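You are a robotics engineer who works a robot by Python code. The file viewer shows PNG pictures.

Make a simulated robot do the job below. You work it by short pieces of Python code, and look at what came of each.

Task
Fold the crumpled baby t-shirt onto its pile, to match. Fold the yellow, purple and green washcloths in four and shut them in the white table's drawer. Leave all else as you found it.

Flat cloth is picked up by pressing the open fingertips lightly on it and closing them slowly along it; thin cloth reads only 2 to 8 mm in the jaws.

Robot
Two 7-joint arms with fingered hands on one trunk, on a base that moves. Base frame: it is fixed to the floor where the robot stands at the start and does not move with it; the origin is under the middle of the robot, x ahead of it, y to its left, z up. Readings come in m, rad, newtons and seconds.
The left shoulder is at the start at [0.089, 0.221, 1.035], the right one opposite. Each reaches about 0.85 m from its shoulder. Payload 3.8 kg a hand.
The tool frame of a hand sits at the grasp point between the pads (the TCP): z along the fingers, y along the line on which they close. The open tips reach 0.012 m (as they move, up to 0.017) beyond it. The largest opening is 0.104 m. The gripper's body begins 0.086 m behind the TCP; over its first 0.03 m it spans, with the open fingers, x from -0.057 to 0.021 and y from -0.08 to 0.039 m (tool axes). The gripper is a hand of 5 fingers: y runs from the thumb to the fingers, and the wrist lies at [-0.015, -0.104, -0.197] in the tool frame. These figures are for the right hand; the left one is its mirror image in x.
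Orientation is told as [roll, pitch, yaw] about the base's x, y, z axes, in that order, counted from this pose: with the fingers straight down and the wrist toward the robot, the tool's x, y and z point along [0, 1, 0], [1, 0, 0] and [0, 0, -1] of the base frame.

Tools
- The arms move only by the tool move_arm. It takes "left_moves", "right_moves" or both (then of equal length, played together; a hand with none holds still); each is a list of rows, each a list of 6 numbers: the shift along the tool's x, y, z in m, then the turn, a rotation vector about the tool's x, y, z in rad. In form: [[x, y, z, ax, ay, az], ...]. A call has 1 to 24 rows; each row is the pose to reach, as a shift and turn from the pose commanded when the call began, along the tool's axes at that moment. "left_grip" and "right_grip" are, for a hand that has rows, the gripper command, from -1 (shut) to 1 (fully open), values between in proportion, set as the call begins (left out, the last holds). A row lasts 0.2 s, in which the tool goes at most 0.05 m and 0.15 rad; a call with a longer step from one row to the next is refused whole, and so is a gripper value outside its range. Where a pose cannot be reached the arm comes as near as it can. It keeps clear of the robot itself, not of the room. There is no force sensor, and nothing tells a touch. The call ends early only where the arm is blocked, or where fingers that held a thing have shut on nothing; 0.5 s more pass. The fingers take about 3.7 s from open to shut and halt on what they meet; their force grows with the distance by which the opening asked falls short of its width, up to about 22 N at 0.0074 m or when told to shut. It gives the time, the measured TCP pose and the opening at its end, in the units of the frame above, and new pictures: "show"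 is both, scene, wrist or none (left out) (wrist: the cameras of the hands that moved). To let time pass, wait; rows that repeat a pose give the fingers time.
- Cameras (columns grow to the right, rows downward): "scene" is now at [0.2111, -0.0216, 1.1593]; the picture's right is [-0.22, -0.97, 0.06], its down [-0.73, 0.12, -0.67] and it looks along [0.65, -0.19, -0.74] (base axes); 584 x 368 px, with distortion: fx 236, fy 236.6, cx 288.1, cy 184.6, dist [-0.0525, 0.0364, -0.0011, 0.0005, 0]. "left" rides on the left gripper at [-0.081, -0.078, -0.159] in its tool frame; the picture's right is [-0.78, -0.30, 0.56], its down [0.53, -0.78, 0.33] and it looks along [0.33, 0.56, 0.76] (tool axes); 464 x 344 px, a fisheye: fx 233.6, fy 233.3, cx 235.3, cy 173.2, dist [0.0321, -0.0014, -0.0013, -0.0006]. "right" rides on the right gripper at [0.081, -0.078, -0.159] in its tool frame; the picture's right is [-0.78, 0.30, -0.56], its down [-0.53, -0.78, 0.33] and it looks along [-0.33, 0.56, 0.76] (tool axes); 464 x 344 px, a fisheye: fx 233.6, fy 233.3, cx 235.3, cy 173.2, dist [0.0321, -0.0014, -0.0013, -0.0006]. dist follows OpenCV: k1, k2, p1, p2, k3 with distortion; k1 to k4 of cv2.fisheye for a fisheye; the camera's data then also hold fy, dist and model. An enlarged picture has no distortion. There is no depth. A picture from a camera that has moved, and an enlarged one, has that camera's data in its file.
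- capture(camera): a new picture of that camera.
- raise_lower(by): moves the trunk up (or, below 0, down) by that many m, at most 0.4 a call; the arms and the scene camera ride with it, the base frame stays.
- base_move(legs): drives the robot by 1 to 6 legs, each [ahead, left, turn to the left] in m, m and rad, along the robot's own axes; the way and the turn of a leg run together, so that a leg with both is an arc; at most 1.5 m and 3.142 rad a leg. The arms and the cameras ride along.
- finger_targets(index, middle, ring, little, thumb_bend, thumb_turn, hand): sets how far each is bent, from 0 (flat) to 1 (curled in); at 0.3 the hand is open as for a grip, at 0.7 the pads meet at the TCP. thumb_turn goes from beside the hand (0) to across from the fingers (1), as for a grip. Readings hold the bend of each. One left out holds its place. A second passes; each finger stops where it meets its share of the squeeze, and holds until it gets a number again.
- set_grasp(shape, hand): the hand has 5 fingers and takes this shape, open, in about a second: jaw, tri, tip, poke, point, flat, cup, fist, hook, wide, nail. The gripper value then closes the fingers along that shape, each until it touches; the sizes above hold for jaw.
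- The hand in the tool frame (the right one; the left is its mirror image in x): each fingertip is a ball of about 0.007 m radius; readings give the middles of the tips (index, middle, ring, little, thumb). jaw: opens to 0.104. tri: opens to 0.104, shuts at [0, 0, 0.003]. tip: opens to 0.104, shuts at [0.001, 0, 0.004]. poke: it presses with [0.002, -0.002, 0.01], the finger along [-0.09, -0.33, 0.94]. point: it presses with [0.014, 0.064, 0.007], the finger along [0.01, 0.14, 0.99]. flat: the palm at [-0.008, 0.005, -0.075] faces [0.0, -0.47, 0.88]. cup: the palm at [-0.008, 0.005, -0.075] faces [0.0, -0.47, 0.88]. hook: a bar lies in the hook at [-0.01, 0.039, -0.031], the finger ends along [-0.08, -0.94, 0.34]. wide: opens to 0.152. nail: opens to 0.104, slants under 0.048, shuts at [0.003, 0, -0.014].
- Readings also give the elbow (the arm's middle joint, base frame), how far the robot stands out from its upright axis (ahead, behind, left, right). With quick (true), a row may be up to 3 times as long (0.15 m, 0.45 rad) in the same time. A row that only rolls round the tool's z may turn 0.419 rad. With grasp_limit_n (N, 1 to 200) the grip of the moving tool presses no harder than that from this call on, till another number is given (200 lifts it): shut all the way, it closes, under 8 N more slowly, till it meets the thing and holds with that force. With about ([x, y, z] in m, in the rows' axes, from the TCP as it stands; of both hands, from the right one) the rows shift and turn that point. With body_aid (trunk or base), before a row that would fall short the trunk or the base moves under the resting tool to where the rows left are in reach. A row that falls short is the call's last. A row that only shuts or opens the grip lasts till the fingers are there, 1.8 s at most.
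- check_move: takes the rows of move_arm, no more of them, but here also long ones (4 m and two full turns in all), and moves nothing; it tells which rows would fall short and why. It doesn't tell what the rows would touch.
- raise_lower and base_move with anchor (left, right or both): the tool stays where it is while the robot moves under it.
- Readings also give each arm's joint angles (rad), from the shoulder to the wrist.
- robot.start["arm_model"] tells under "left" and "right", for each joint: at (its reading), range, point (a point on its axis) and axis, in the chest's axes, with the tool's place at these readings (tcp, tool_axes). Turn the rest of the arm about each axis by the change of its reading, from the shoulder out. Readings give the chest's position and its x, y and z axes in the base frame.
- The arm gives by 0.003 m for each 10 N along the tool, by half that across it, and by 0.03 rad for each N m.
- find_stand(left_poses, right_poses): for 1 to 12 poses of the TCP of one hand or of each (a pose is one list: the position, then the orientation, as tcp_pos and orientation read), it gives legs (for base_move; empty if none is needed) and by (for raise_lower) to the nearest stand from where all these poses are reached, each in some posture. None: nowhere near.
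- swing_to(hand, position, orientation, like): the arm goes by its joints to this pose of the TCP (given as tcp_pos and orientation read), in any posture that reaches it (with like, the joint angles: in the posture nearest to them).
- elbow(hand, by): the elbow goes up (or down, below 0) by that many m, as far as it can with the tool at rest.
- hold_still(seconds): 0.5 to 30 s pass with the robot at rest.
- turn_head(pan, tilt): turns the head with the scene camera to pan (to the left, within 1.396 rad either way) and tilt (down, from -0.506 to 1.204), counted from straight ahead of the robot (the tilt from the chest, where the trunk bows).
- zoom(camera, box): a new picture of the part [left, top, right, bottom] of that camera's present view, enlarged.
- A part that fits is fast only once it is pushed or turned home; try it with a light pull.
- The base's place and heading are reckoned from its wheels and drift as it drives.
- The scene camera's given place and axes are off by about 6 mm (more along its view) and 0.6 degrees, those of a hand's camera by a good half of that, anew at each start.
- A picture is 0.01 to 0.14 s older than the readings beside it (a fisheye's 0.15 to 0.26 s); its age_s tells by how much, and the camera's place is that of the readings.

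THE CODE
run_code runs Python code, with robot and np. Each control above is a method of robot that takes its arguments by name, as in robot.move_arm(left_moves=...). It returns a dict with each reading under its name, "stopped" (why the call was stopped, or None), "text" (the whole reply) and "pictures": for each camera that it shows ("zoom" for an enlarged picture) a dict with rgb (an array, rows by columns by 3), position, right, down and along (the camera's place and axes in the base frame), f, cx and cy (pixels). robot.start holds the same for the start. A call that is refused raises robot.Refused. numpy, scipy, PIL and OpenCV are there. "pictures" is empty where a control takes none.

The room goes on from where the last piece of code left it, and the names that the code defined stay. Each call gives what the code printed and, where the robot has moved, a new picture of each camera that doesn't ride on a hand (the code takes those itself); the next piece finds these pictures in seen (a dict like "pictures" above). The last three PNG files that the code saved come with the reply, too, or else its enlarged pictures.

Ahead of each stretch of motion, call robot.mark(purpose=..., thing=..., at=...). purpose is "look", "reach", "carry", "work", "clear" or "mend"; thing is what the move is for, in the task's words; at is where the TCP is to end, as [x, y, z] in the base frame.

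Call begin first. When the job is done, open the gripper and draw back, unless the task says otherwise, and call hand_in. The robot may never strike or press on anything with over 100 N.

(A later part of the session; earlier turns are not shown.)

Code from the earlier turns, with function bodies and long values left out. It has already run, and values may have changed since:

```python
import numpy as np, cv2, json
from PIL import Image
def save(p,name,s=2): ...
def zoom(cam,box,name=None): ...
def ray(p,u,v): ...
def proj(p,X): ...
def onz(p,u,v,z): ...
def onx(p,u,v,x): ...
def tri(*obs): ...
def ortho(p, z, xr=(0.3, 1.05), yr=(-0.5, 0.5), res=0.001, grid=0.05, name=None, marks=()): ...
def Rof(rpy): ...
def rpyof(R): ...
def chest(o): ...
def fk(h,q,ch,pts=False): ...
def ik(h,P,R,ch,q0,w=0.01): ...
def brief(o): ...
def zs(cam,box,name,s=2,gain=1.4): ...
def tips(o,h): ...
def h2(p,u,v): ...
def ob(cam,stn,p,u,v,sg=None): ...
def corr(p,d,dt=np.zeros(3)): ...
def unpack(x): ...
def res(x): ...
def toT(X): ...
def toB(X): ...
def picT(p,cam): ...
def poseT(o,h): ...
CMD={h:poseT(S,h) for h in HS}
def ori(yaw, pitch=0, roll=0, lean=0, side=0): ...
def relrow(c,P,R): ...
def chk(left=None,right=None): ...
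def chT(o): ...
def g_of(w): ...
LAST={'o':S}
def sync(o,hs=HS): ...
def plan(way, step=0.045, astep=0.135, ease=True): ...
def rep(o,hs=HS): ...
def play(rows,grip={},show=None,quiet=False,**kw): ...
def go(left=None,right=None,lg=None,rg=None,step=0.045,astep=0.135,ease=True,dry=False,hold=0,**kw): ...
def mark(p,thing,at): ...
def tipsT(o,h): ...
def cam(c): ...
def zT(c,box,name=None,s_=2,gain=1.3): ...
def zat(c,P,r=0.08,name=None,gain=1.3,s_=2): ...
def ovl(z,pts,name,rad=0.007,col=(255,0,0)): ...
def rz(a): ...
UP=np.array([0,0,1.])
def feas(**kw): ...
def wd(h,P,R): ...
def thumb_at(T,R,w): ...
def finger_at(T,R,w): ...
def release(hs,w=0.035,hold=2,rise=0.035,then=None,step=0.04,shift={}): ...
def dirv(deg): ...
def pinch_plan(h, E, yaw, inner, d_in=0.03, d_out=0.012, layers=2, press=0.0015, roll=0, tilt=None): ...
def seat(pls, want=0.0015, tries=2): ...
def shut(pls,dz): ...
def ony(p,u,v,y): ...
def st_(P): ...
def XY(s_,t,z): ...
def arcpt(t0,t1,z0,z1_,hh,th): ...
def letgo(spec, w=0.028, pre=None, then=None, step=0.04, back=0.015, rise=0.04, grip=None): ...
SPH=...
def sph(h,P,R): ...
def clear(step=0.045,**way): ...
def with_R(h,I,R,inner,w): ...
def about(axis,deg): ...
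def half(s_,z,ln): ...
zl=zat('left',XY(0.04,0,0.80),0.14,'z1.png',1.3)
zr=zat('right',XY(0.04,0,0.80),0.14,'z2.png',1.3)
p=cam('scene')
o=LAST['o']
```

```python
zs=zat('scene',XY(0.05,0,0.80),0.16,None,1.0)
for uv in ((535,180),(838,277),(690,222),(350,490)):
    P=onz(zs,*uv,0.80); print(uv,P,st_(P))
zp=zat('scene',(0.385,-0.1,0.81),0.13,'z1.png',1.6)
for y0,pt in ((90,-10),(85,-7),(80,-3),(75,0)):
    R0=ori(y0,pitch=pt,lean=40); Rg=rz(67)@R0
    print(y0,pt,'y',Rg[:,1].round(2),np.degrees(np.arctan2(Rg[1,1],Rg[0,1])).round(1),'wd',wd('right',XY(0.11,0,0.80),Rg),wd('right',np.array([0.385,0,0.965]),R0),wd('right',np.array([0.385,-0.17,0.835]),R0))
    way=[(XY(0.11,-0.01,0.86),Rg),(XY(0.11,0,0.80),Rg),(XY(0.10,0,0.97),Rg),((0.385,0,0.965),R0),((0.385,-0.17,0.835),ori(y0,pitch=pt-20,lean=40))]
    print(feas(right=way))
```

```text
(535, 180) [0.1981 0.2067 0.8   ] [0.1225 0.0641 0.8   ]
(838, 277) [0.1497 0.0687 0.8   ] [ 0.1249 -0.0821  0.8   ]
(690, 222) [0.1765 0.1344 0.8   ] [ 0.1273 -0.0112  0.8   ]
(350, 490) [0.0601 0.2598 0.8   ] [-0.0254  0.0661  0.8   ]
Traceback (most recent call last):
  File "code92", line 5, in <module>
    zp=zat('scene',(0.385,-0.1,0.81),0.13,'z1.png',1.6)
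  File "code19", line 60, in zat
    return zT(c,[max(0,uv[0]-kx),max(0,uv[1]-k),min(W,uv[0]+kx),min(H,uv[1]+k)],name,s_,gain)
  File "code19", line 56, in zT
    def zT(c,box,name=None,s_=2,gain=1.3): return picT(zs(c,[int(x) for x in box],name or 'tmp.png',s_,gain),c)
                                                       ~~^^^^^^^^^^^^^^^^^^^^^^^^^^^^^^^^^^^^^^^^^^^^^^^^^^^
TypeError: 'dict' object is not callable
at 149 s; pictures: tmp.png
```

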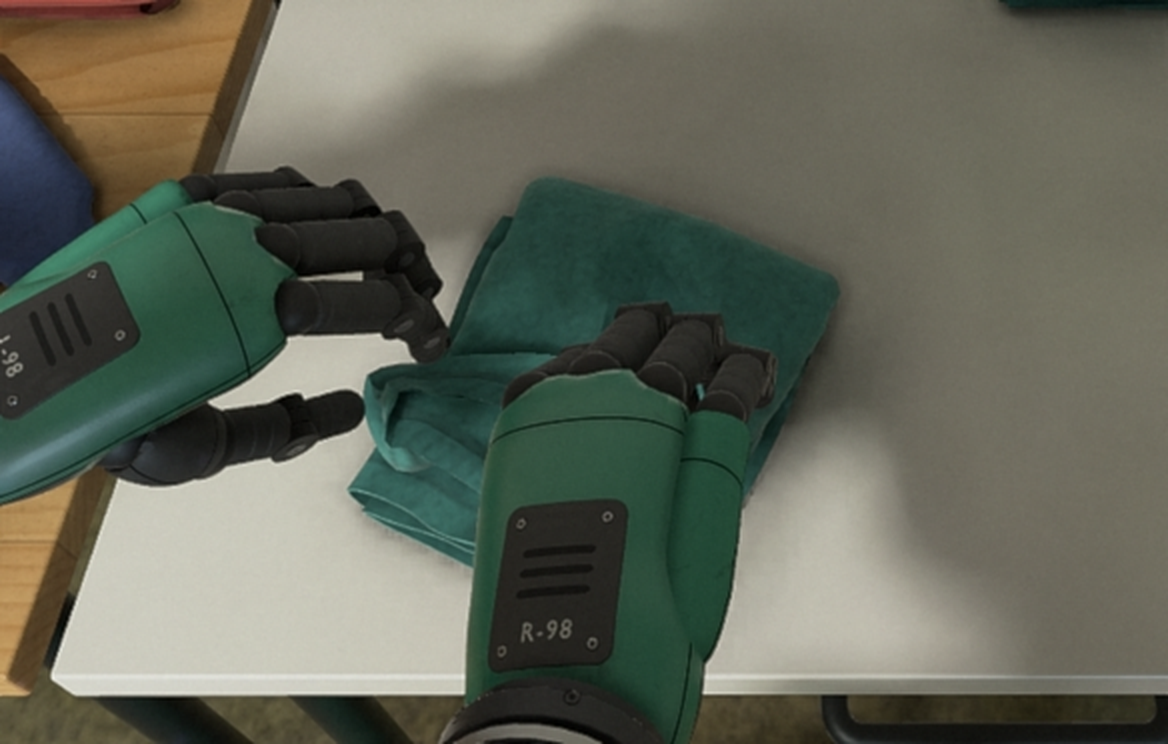

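```python
import types
FN={k:v for k,v in globals().items() if isinstance(v,types.FunctionType)}
def zs(cam,box,name,s=2,gain=1.4):
    z=robot.zoom(camera=cam,box=box)['pictures']['zoom']
    im=Image.fromarray(z['rgb']); a=np.array(im.resize((im.width*s,im.height*s),Image.LANCZOS)).astype(float)
    Image.fromarray(np.clip(a*gain,0,255).astype(np.uint8)).save(name)
    z=dict(z); z['rgb']=np.clip(a*gain,0,255).astype(np.uint8); z['f']=z['f']*s; z['cx']=(z['cx']+0.5)*s-0.5; z['cy']=(z['cy']+0.5)*s-0.5
    return z
FN['zs']=zs
zp=zat('scene',(0.385,-0.1,0.81),0.13,'z1.png',1.6)
for y0,pt in ((90,-10),(85,-7),(80,-3),(75,0)):
    R0=ori(y0,pitch=pt,lean=40); Rg=rz(69)@R0
    print(y0,pt,'y',Rg[:,1].round(2),np.degrees(np.arctan2(Rg[1,1],Rg[0,1])).round(1),'wd',wd('right',XY(0.11,0,0.80),Rg),wd('right',np.array([0.385,0,0.965]),R0),wd('right',np.array([0.385,-0.17,0.835]),R0))
    way=[(XY(0.11,-0.01,0.86),Rg),(XY(0.11,0,0.80),Rg),(XY(0.10,0,0.97),Rg),((0.385,0,0.965),R0),((0.385,-0.17,0.835),ori(y0,pitch=pt-20,lean=40))]
    print(feas(right=way))
```

```text
90 -10 y [-0.96  0.25  0.13] 165.5 wd 0.571 0.526 0.589
['right hand would fall short: row 24 (row 24: the arm is stretched; short by 0.039 m and 0.052 rad; the last pose is in reach with the trunk moved by -0.15 m; with body_aid the robot looks for a place from which the rows are in reach)']
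False
85 -7 y [-0.93  0.34  0.15] 159.7 wd 0.558 0.513 0.576
['right hand would fall short: row 24 (row 24: the arm is stretched; short by 0.017 m and 0.017 rad; the last pose is in reach with the trunk moved by -0.1 m; with body_aid the robot looks for a place from which the rows are in reach)']
False
80 -3 y [-0.88  0.45  0.15] 153.2 wd 0.542 0.501 0.561
True
75 0 y [-0.83  0.53  0.17] 147.4 wd 0.53 0.493 0.55
True
at 149 s; pictures: scene, z1.png
```

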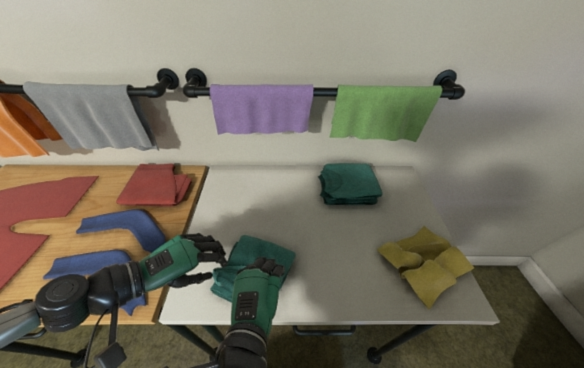

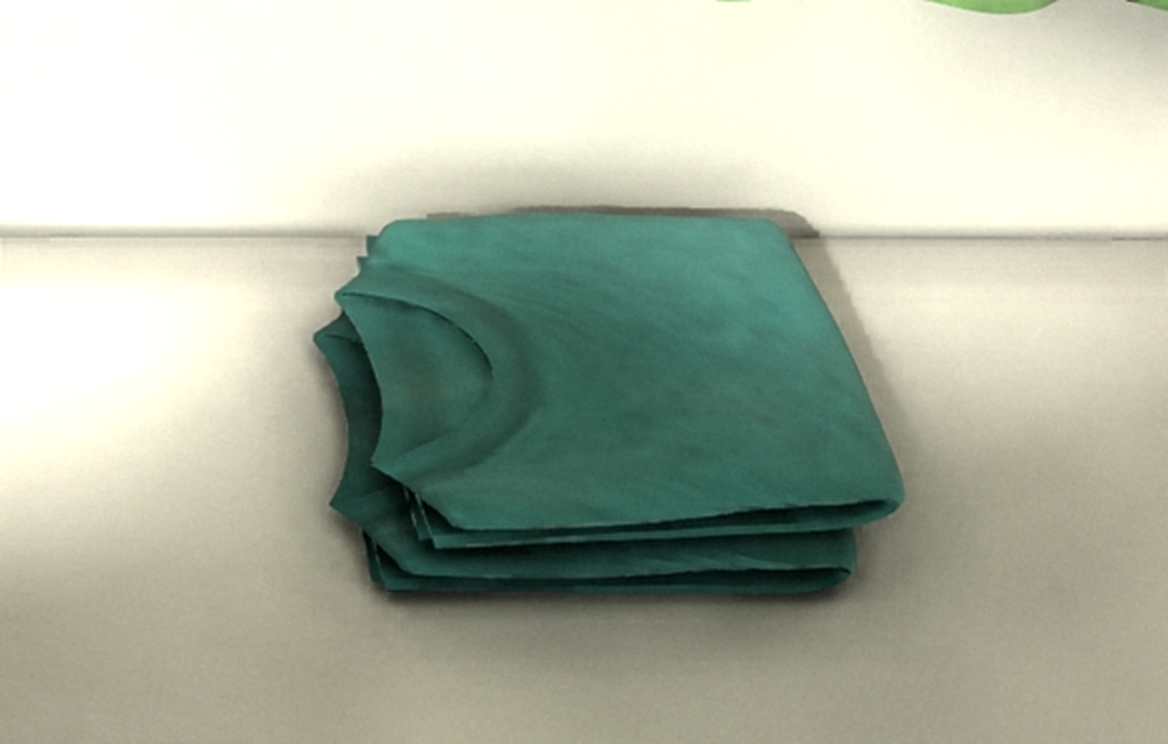

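```python
print(SPH)
def tip_at(h,T,R,w,which):
    sg_=1 if h=='right' else -1
    off={'thumb':[0,-(w/2+0.0075),0.003],'index':[0.006*sg_,w/2+0.0075,0.004],'middle':[-0.011*sg_,w/2+0.0075,0.004]}[which]
    return np.array(T,float)-R@np.array(off)
def tips_of(h,P,R,w):
    sg_=1 if h=='right' else -1
    return P+np.array([[0.006*sg_,w/2+0.0075,0.004],[-0.011*sg_,w/2+0.0075,0.004],[0,-(w/2+0.0075),0.003]])@R.T
RG=lambda pt,ln=38: rz(67.5)@ori(86,pitch=pt,lean=ln)
I_=XY(0.090,-0.004,0.793+0.008-0.002); w0=0.034
ws=[max(0,w0-0.0056*i) for i in range(0,10)]; pts_=[-11,-12.5,-14,-16,-18,-20,-22,-22,-22,-22]
seq=[(tip_at('right',I_,RG(p_),max(w_,0.002),'index'),RG(p_)) for w_,p_ in zip(ws,pts_)]
for (P,R),w_ in zip(seq,ws): print(round(w_,3),[st_(x).round(3) for x in tips_of('right',P,R,w_)],'cam z',(P+R@np.array([0.081,-0.078,-0.159]))[2].round(3),wd('right',P,R))
PLs=dict(w=w0,R=seq[0][1],start=seq[0][0],close=seq[1:])
wayR=[(XY(0.05,-0.045,0.90),rz(20)@ori(45,pitch=-15,lean=20)),(seq[0][0]+UP*0.05+dirv(-110)*0.01,seq[0][1]),(seq[0][0]+UP*0.008,seq[0][1])]
wayL=[(XY(0.0,0.11,0.88),ori(-45,pitch=-22)),(XY(-0.01,0.10,0.88),ori(-35,pitch=-15)),(XY(-0.01,0.10,0.88),ori(-35,pitch=-15))]
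clear(left=wayL,right=wayR); print(feas(left=wayL,right=wayR)); print(feas(right=wayR+[seq[-1]])); clear(right=wayR+[seq[-1]],left=wayL+[wayL[-1]])
```

```text
[[-0.003  0.    -0.005  0.018]
 [-0.018  0.03  -0.045  0.032]
 [-0.018  0.005 -0.1    0.04 ]
 [-0.015 -0.05  -0.13   0.042]
 [-0.015 -0.104 -0.197  0.058]
 [ 0.081 -0.078 -0.165  0.028]
 [ 0.04  -0.09  -0.175  0.02 ]
 [ 0.    -0.045 -0.05   0.022]]
0.034 [array([ 0.09 , -0.004,  0.799]), array([0.092, 0.009, 0.809]), array([0.139, 0.001, 0.794])] cam z 0.858 0.574
0.028 [array([ 0.09 , -0.004,  0.799]), array([0.092, 0.009, 0.809]), array([0.133, 0.002, 0.794])] cam z 0.856 0.577
0.023 [array([ 0.09 , -0.004,  0.799]), array([0.092, 0.009, 0.809]), array([0.128, 0.002, 0.795])] cam z 0.853 0.581
0.017 [array([ 0.09 , -0.004,  0.799]), array([0.092, 0.009, 0.809]), array([0.122, 0.003, 0.795])] cam z 0.85 0.587
0.012 [array([ 0.09 , -0.004,  0.799]), array([0.092, 0.009, 0.809]), array([0.116, 0.003, 0.796])] cam z 0.847 0.592
0.006 [array([ 0.09 , -0.004,  0.799]), array([0.092, 0.009, 0.809]), array([0.111, 0.003, 0.797])] cam z 0.844 0.598
0.0 [array([ 0.091, -0.004,  0.799]), array([0.092, 0.009, 0.809]), array([0.106, 0.002, 0.798])] cam z 0.84 0.604
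0 [array([ 0.091, -0.004,  0.799]), array([0.093, 0.009, 0.809]), array([0.106, 0.002, 0.798])] cam z 0.84 0.604
0 [array([ 0.091, -0.004,  0.799]), array([0.093, 0.009, 0.809]), array([0.106, 0.002, 0.798])] cam z 0.84 0.604
0 [array([ 0.091, -0.004,  0.799]), array([0.093, 0.009, 0.809]), array([0.106, 0.002, 0.798])] cam z 0.84 0.604
hands 0.029 0 [5, 5] rail/cloths (0.083, 21, 12) table (0.034, 21, 15) rows 22
True
True
hands 0.029 0 [5, 5] rail/cloths (0.07, 22, 12) table (0.018, 22, 15) rows 23
at 149 s; pictures: scene
```

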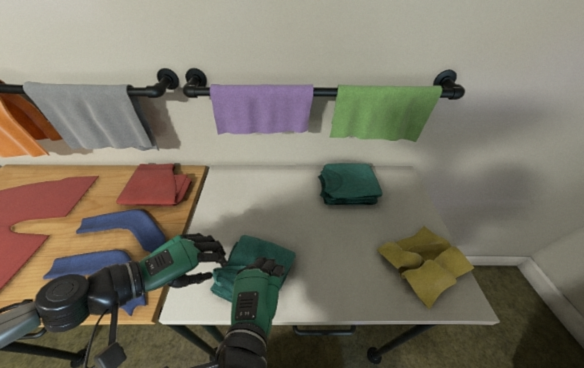

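```python
I_=XY(0.090,-0.010,0.793+0.008-0.002)
pts_=[-11,-12,-13,-14.5,-16,-17.5,-19,-19,-19,-19]
seq=[(tip_at('right',I_,RG(p_),max(w_,0.002),'index'),RG(p_)) for w_,p_ in zip(ws,pts_)]
PLs=dict(w=w0,R=seq[0][1],start=seq[0][0],close=seq[1:])
wayR=[(XY(0.05,-0.045,0.885),rz(20)@ori(45,pitch=-15,lean=20)),(seq[0][0]+UP*0.05+dirv(-110)*0.005,seq[0][1]),(seq[0][0]+UP*0.02,seq[0][1])]
wayL=[((0.14,0.29,0.885),ori(-65,pitch=-22)),((0.21,0.30,0.885),ori(-80,pitch=-10)),((0.22,0.30,0.885),ori(-82,pitch=-8))]
clear(left=wayL,right=wayR)
assert feas(left=wayL,right=wayR)
mark('reach','baby t-shirt',seq[0][0])
o=go(left=wayL,right=wayR,rg=w0)
a1=zat('right',XY(0.11,-0.01,0.80),0.08,'z1.png',1.3)
a2=zat('scene',XY(0.05,0,0.80),0.14,'z2.png',1.3)
a3=zat('left',XY(0.05,0,0.80),0.12,'z3.png',1.3)
print([st_(x).round(3) for x in tipsT(o,'right')])
```

```text
hands 0.033 0 [5, 5] rail/cloths (0.085, 21, 12) table (0.046, 21, 15) rows 22
t 153.6 rows 22
  left T [0.2195 0.3002 0.8847] rpy [ -0.1  -8.  -81.8] err mm [-0.5  0.2 -0.3] deg 0.2 open 0.0239
  right T [0.1672 0.142  0.8203] rpy [-38.6 -11.2 161. ] err mm [ 0.5 -0.3 -0.7] deg 0.3 open 0.033
[array([ 0.091, -0.01 ,  0.818]), array([0.093, 0.004, 0.828]), array([0.095, 0.015, 0.84 ]), array([0.096, 0.018, 0.862]), array([ 0.139, -0.005,  0.813])]
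at 154 s; pictures: scene, z1.png, z2.png, z3.png
```

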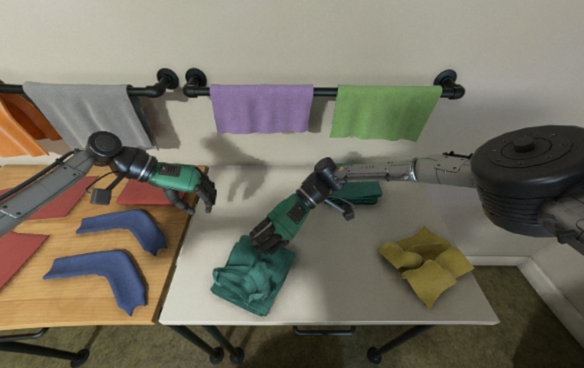

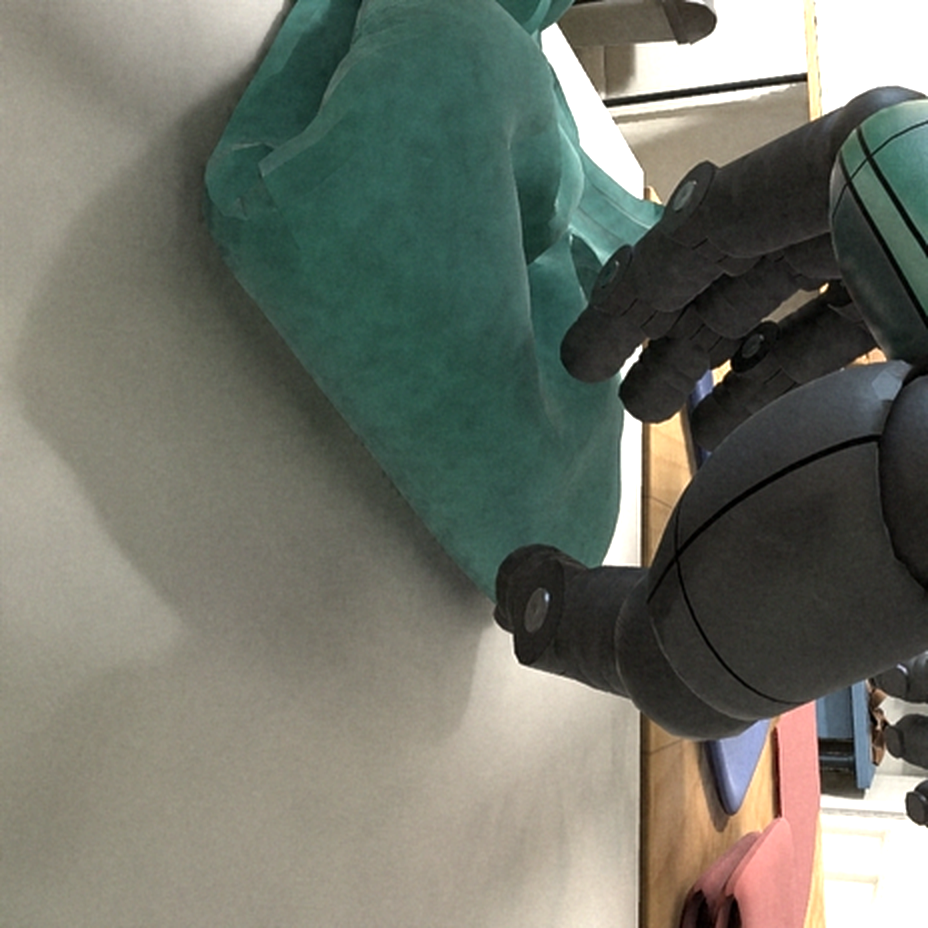

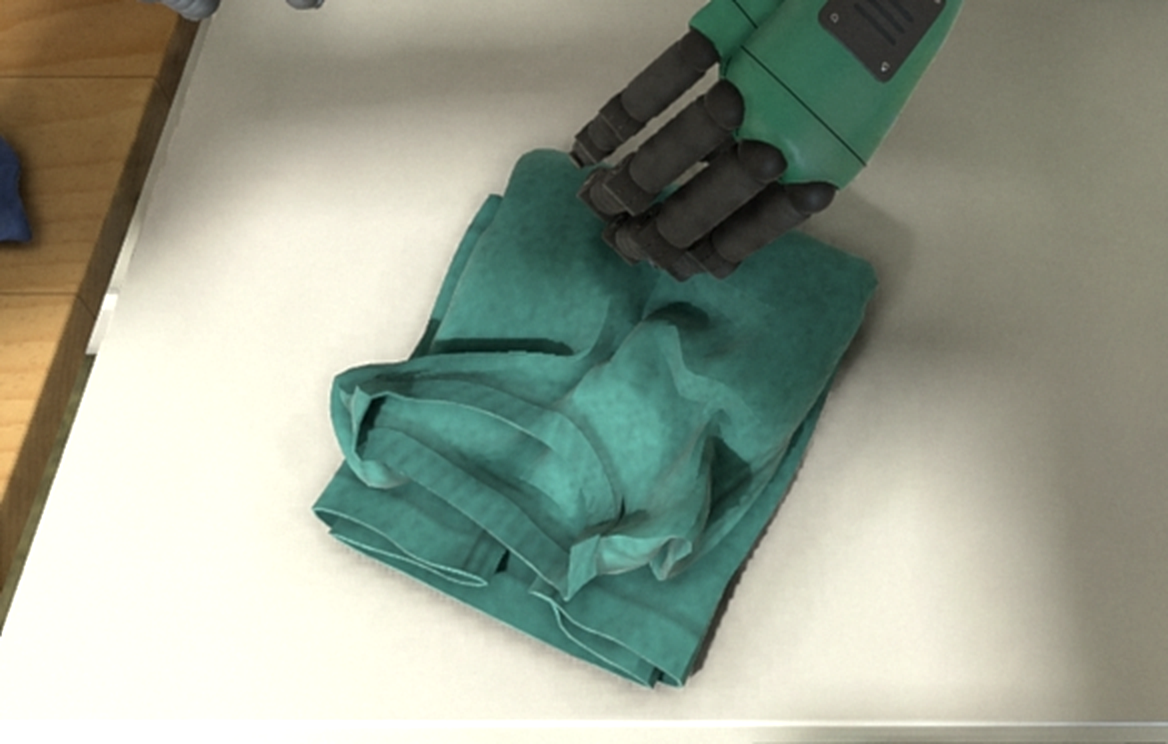

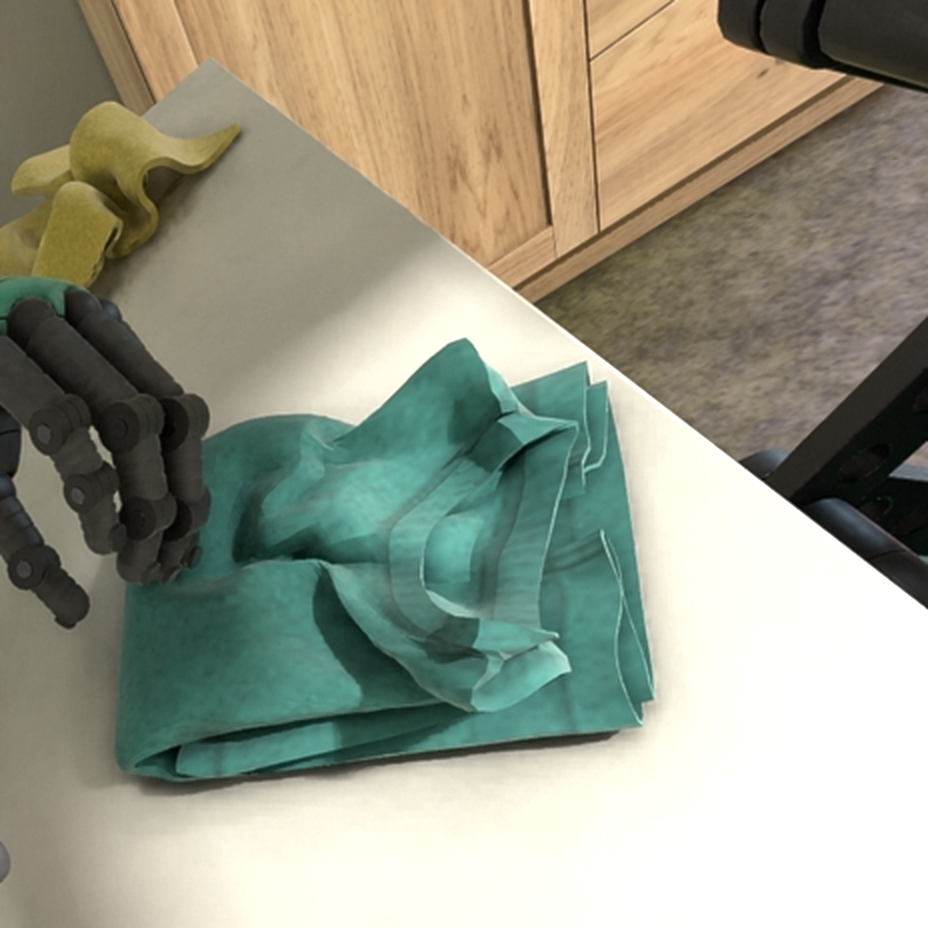

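```python
o=go(right=[(seq[0][0]+UP*0.007,seq[0][1]),seq[0]],step=0.012)
dz=seat({'right':PLs},want=0.002)
print([st_(x).round(3) for x in tipsT(LAST['o'],'right')])
a1=zat('right',XY(0.11,-0.01,0.80),0.06,'z1.png',1.5)
a3=zat('left',XY(0.10,0,0.80),0.07,'z3.png',1.3)
```

```text
t 154.5 rows 2
  right T [0.1671 0.1426 0.8015] rpy [-38.6 -11.2 160.9] err mm [0.5 0.3 0.5] deg 0.3 open 0.033
touch mm {'right': np.float64(2.1)} shift {'right': np.float64(-5.9)}
[array([ 0.091, -0.01 ,  0.795]), array([0.094, 0.004, 0.805]), array([0.096, 0.015, 0.817]), array([0.096, 0.018, 0.838]), array([ 0.139, -0.003,  0.791])]
at 156 s; pictures: scene, z1.png, z3.png
```

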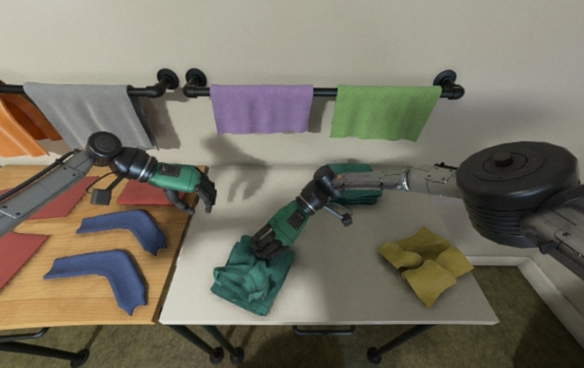

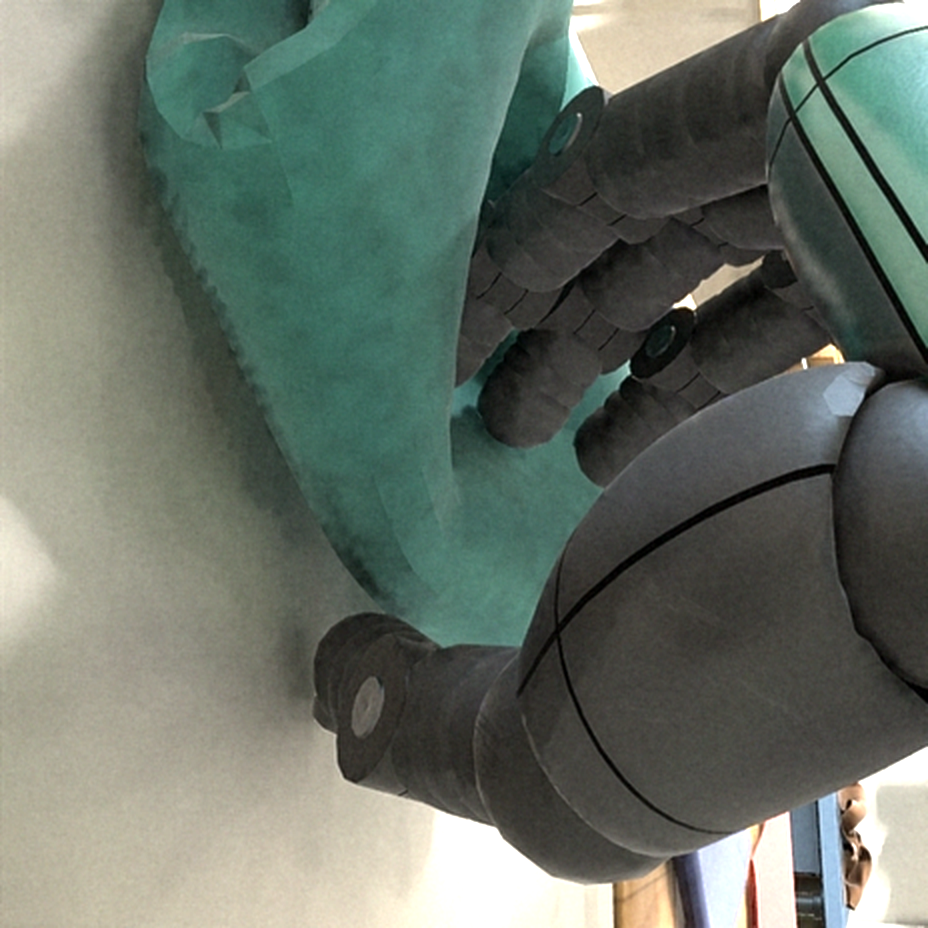

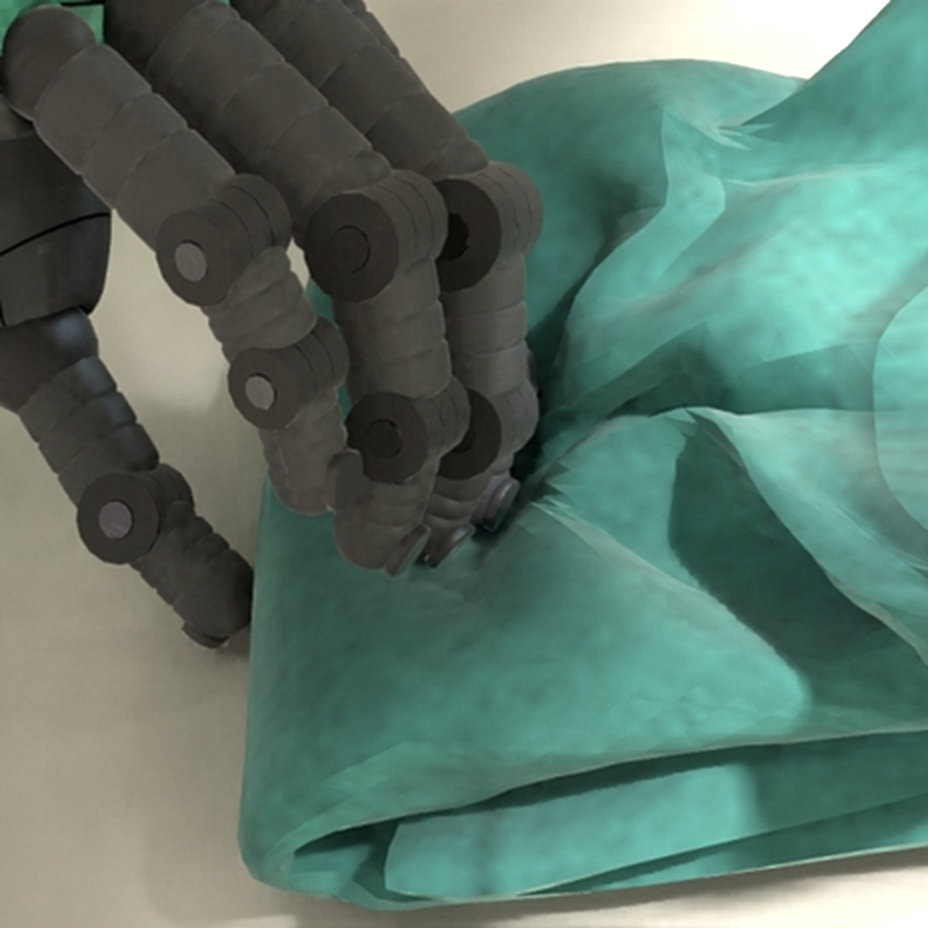

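```python
mark('work','baby t-shirt',seq[-1][0])
o=shut({'right':PLs},{'right':-0.0052})
print([st_(x).round(3) for x in tipsT(LAST['o'],'right')])
a1=zat('right',XY(0.10,-0.01,0.80),0.07,'z1.png',1.5)
a3=zat('left',XY(0.07,0,0.80),0.11,'z3.png',1.3)
```

```text
t 157.8 rows 9
  right T [0.1532 0.1477 0.7991] rpy [-40.1 -17.4 166. ] err mm [ 0.9 -0.3  1.2] deg 0.5 open 0.0
right [ 0.006   0.0047  0.0056 -0.0104  0.0051  0.0062 -0.0004 -0.0087  0.0042]
[array([ 0.094, -0.009,  0.793]), array([0.095, 0.005, 0.802]), array([0.104, 0.015, 0.816]), array([0.107, 0.019, 0.835]), array([ 0.108, -0.003,  0.794])]
at 159 s; pictures: scene, z1.png, z3.png
```

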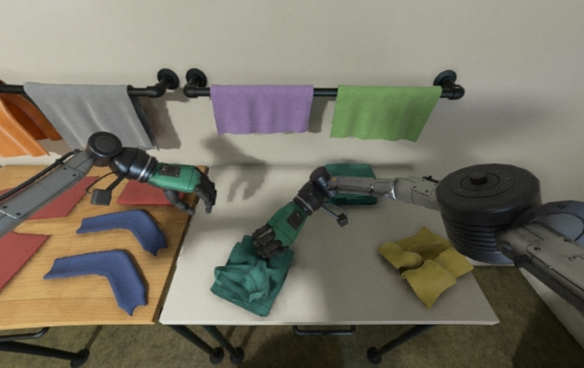

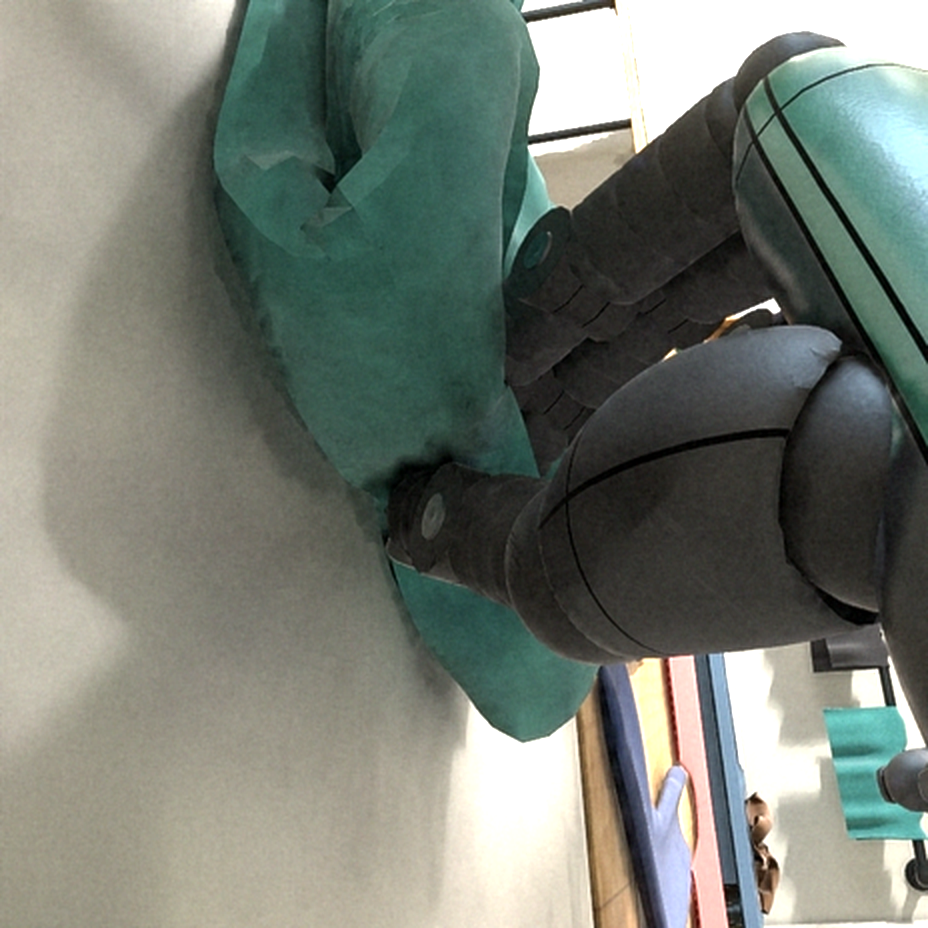

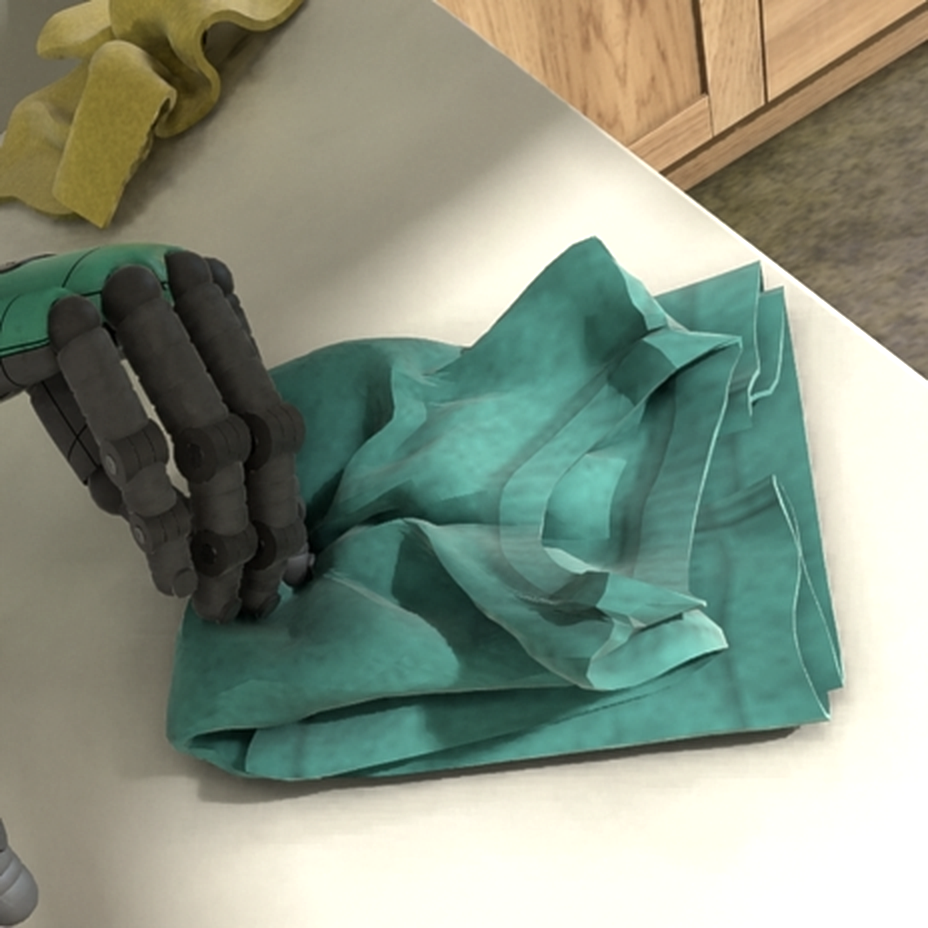

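```python
P0,R0=CMD['right']
way=[(P0+np.array([0.012,-0.005,0.008]),R0),((0.205,0.105,0.808),rz(-25)@R0),((0.228,0.06,0.808),rz(-52)@R0),((0.23,0.01,0.805),rz(-67.5)@R0)]
clear(right=way); assert feas(right=way)
mark('carry','baby t-shirt',way[-1][0])
o=go(right=way,step=0.025)
a1=zat('scene',(0.23,0.07,0.80),0.13,'z1.png',1.4)
a3=zat('left',(0.23,0.07,0.80),0.11,'z3.png',1.3)
```

```text
hands 0.127 1 [1, 1] rail/cloths (0.066, 0, 12) table (0.023, 10, 15) rows 11
t 162.4 rows 11
  right T [0.2304 0.0101 0.8053] rpy [-40.1 -17.2  98.9] err mm [0.4 0.1 0.3] deg 0.1 open 0.0
at 163 s; pictures: scene, z1.png, z3.png
```

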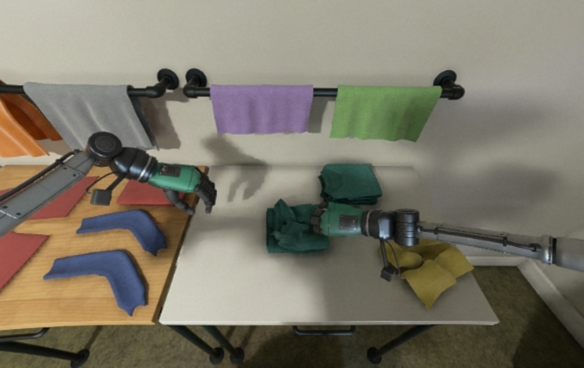

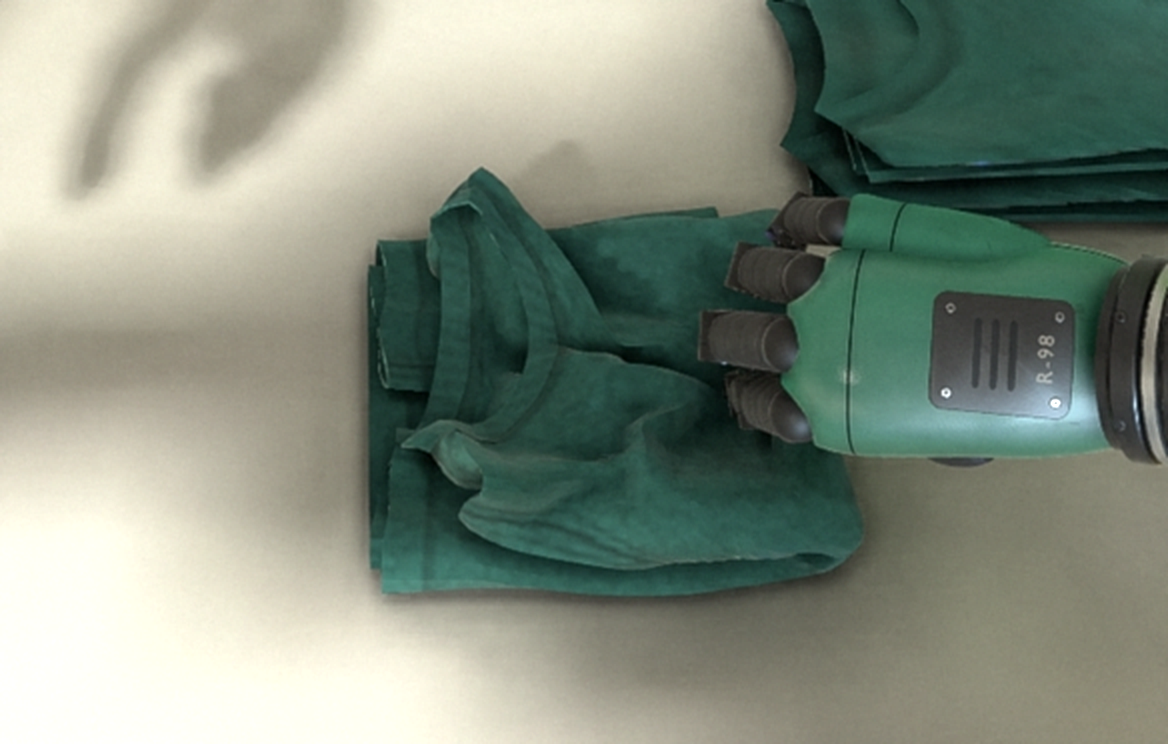

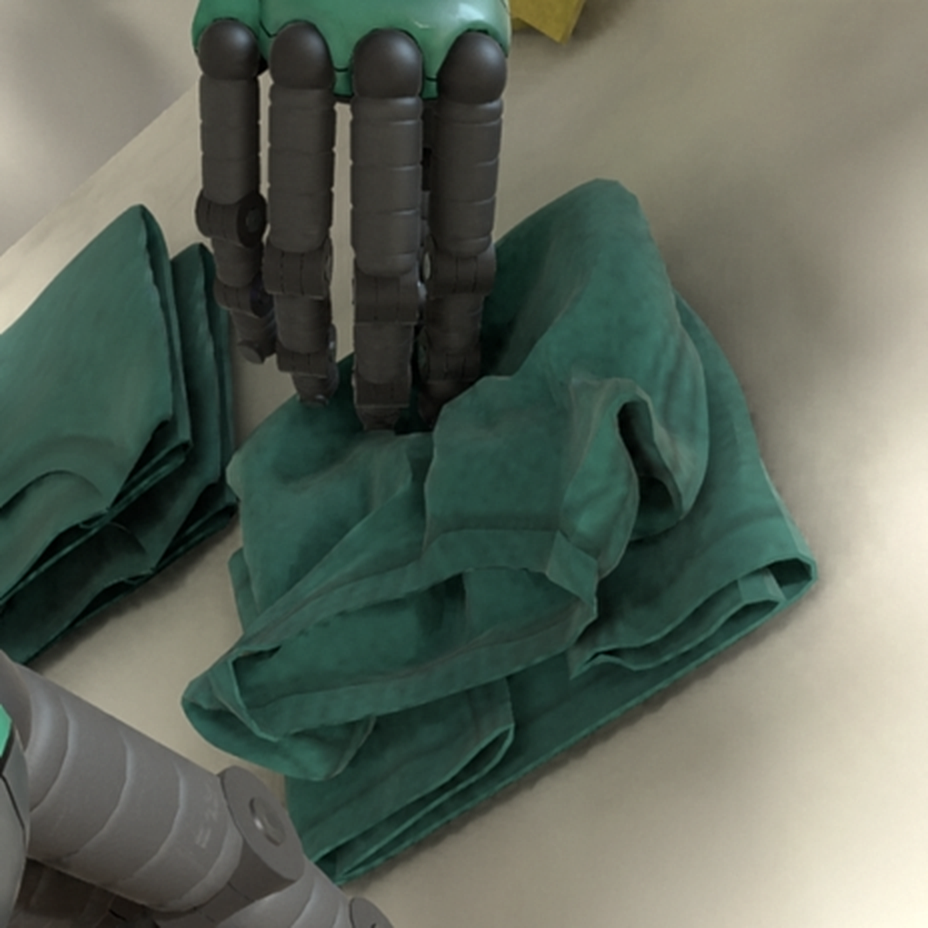

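```python
for nm,a,b in (('hem near',(385,592),(815,570)),('far shoulder top',(481,168),(185,700)),('near shoulder',(460,515),(690,510)),('collar near tip',(403,446),(597,610))):
    print(nm,tri((a1,*a),(a3,*b)))
for uv in ((372,265),(378,242),(370,568),(862,535),(718,210)): print(uv,onz(a1,*uv,0.795))
mark('work','baby t-shirt',(0.20,0.17,0.81))
o=robot.set_grasp(shape='flat',hand='left'); LAST['o']=o
print(np.array(o['left_fingertips']).round(3), o['left_opening'])
print([k for k in o if k.startswith('left')])
a2=zat('scene',(0.22,0.25,0.90),0.15,'z2.png',1.2)
a4=zat('right',(0.22,0.25,0.90),0.15,'z1.png',1.2)
```

```text
hem near (array([0.1556, 0.1373, 0.784 ]), array([0.0006, 0.0006]))
far shoulder top (array([0.3028, 0.1078, 0.8253]), array([0.0003, 0.0003]))
near shoulder (array([0.1748, 0.1132, 0.7976]), array([0.0017, 0.0017]))
collar near tip (array([0.1995, 0.1326, 0.8022]), array([0.0004, 0.0004]))
(372, 265) [0.2819 0.1484 0.795 ]
(378, 242) [0.2927 0.1468 0.795 ]
(370, 568) [0.1589 0.1415 0.795 ]
(862, 535) [ 0.1708 -0.0193  0.795 ]
(718, 210) [0.3083 0.0182 0.795 ]
[[-0.011  0.095 -0.022]
 [ 0.011  0.1   -0.012]
 [ 0.034  0.097 -0.021]
 [ 0.054  0.07  -0.03 ]
 [-0.045  0.056 -0.047]] 0.096
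['left_tcp_pos', 'left_orientation', 'left_opening', 'left_shape', 'left_bend', 'left_fingertips', 'left_joint angles', 'left_elbow']
at 165 s; pictures: scene, z2.png, z1.png
```

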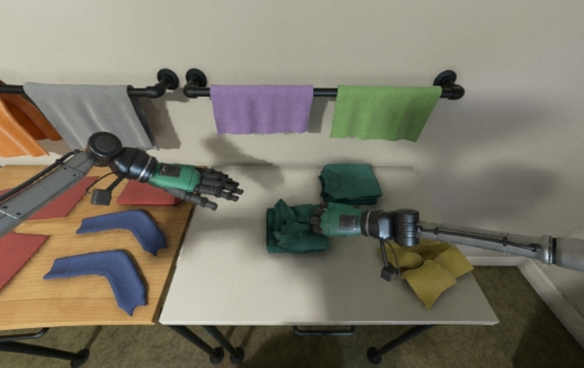

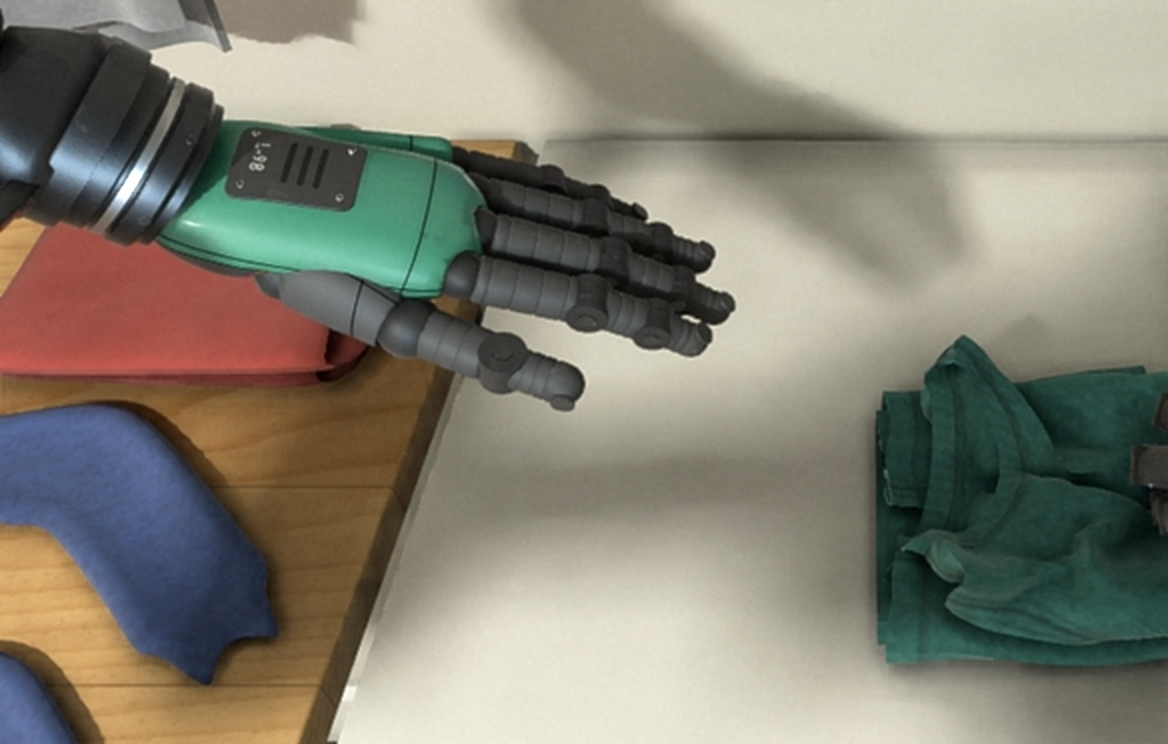

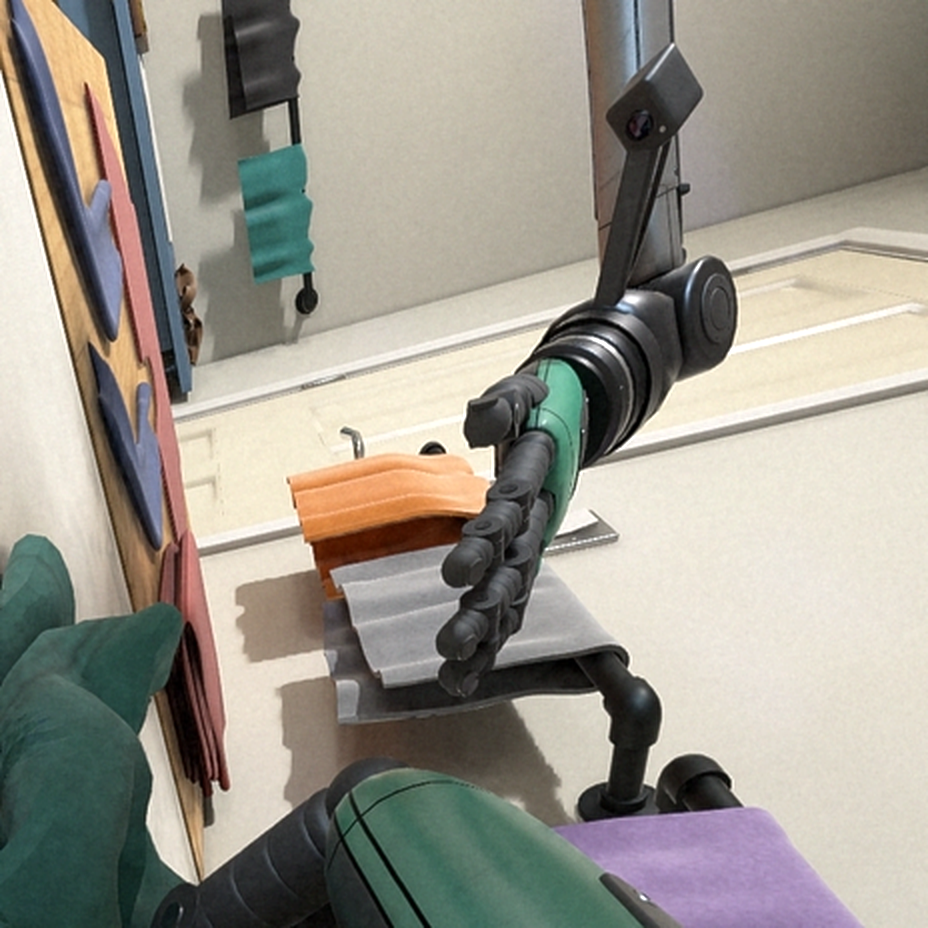

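```python
MF=np.array([0.011,0.103,-0.016])
def flat_at(M,R): return (np.array(M,float)-R@MF,R)
Rf=ori(-92,pitch=-20)
wayL=[flat_at((0.255,0.11,0.872),Rf),flat_at((0.268,0.066,0.855),Rf)]
st1=[flat_at((0.268,0.058,0.815),Rf),flat_at((0.269,0.066,0.801),Rf),flat_at((0.272,0.11,0.800),Rf),flat_at((0.277,0.15,0.798),Rf),flat_at((0.279,0.165,0.812),Rf)]
clear(left=wayL+st1); print(feas(left=wayL+st1),[wd('left',*w) for w in wayL+st1])
r1=plan({'left':wayL},0.04); CM=dict(CMD); CMD['left']=wayL[-1]; r2=plan({'left':st1},0.016,ease=False); CMD.update(CM)
mark('work','baby t-shirt',st1[-1][0])
o=play({'left':r1['left']+r2['left']})
print(np.array(o['left_fingertips']).round(3)); print(tipsT(o,'left'))
a1=zat('scene',(0.23,0.07,0.80),0.13,'z1.png',1.4)
a3=zat('left',(0.23,0.07,0.80),0.11,'z3.png',1.3)
```

```text
hands 0.07 4 [1, 1] rail/cloths (0.061, 8, 4) table (-0.026, 7, 7) rows 9
True [0.552, 0.568, 0.587, 0.595, 0.6, 0.611, 0.608]
t 172.0 rows 17
  left T [0.2702 0.2566 0.7617] rpy [ -0.1 -20.1 -91.9] err mm [-1.  -0.1 -0. ] deg 0.2 open 0.096
[[-0.012  0.096 -0.025]
 [ 0.01   0.106 -0.02 ]
 [ 0.032  0.097 -0.024]
 [ 0.055  0.074 -0.037]
 [-0.04   0.055 -0.047]]
[[0.2555 0.175  0.8181]
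 [0.2774 0.1636 0.8167]
 [0.2999 0.1724 0.8175]
 [0.323  0.1974 0.8218]
 [0.2289 0.2225 0.8252]]
at 172 s; pictures: scene, z1.png, z3.png
```

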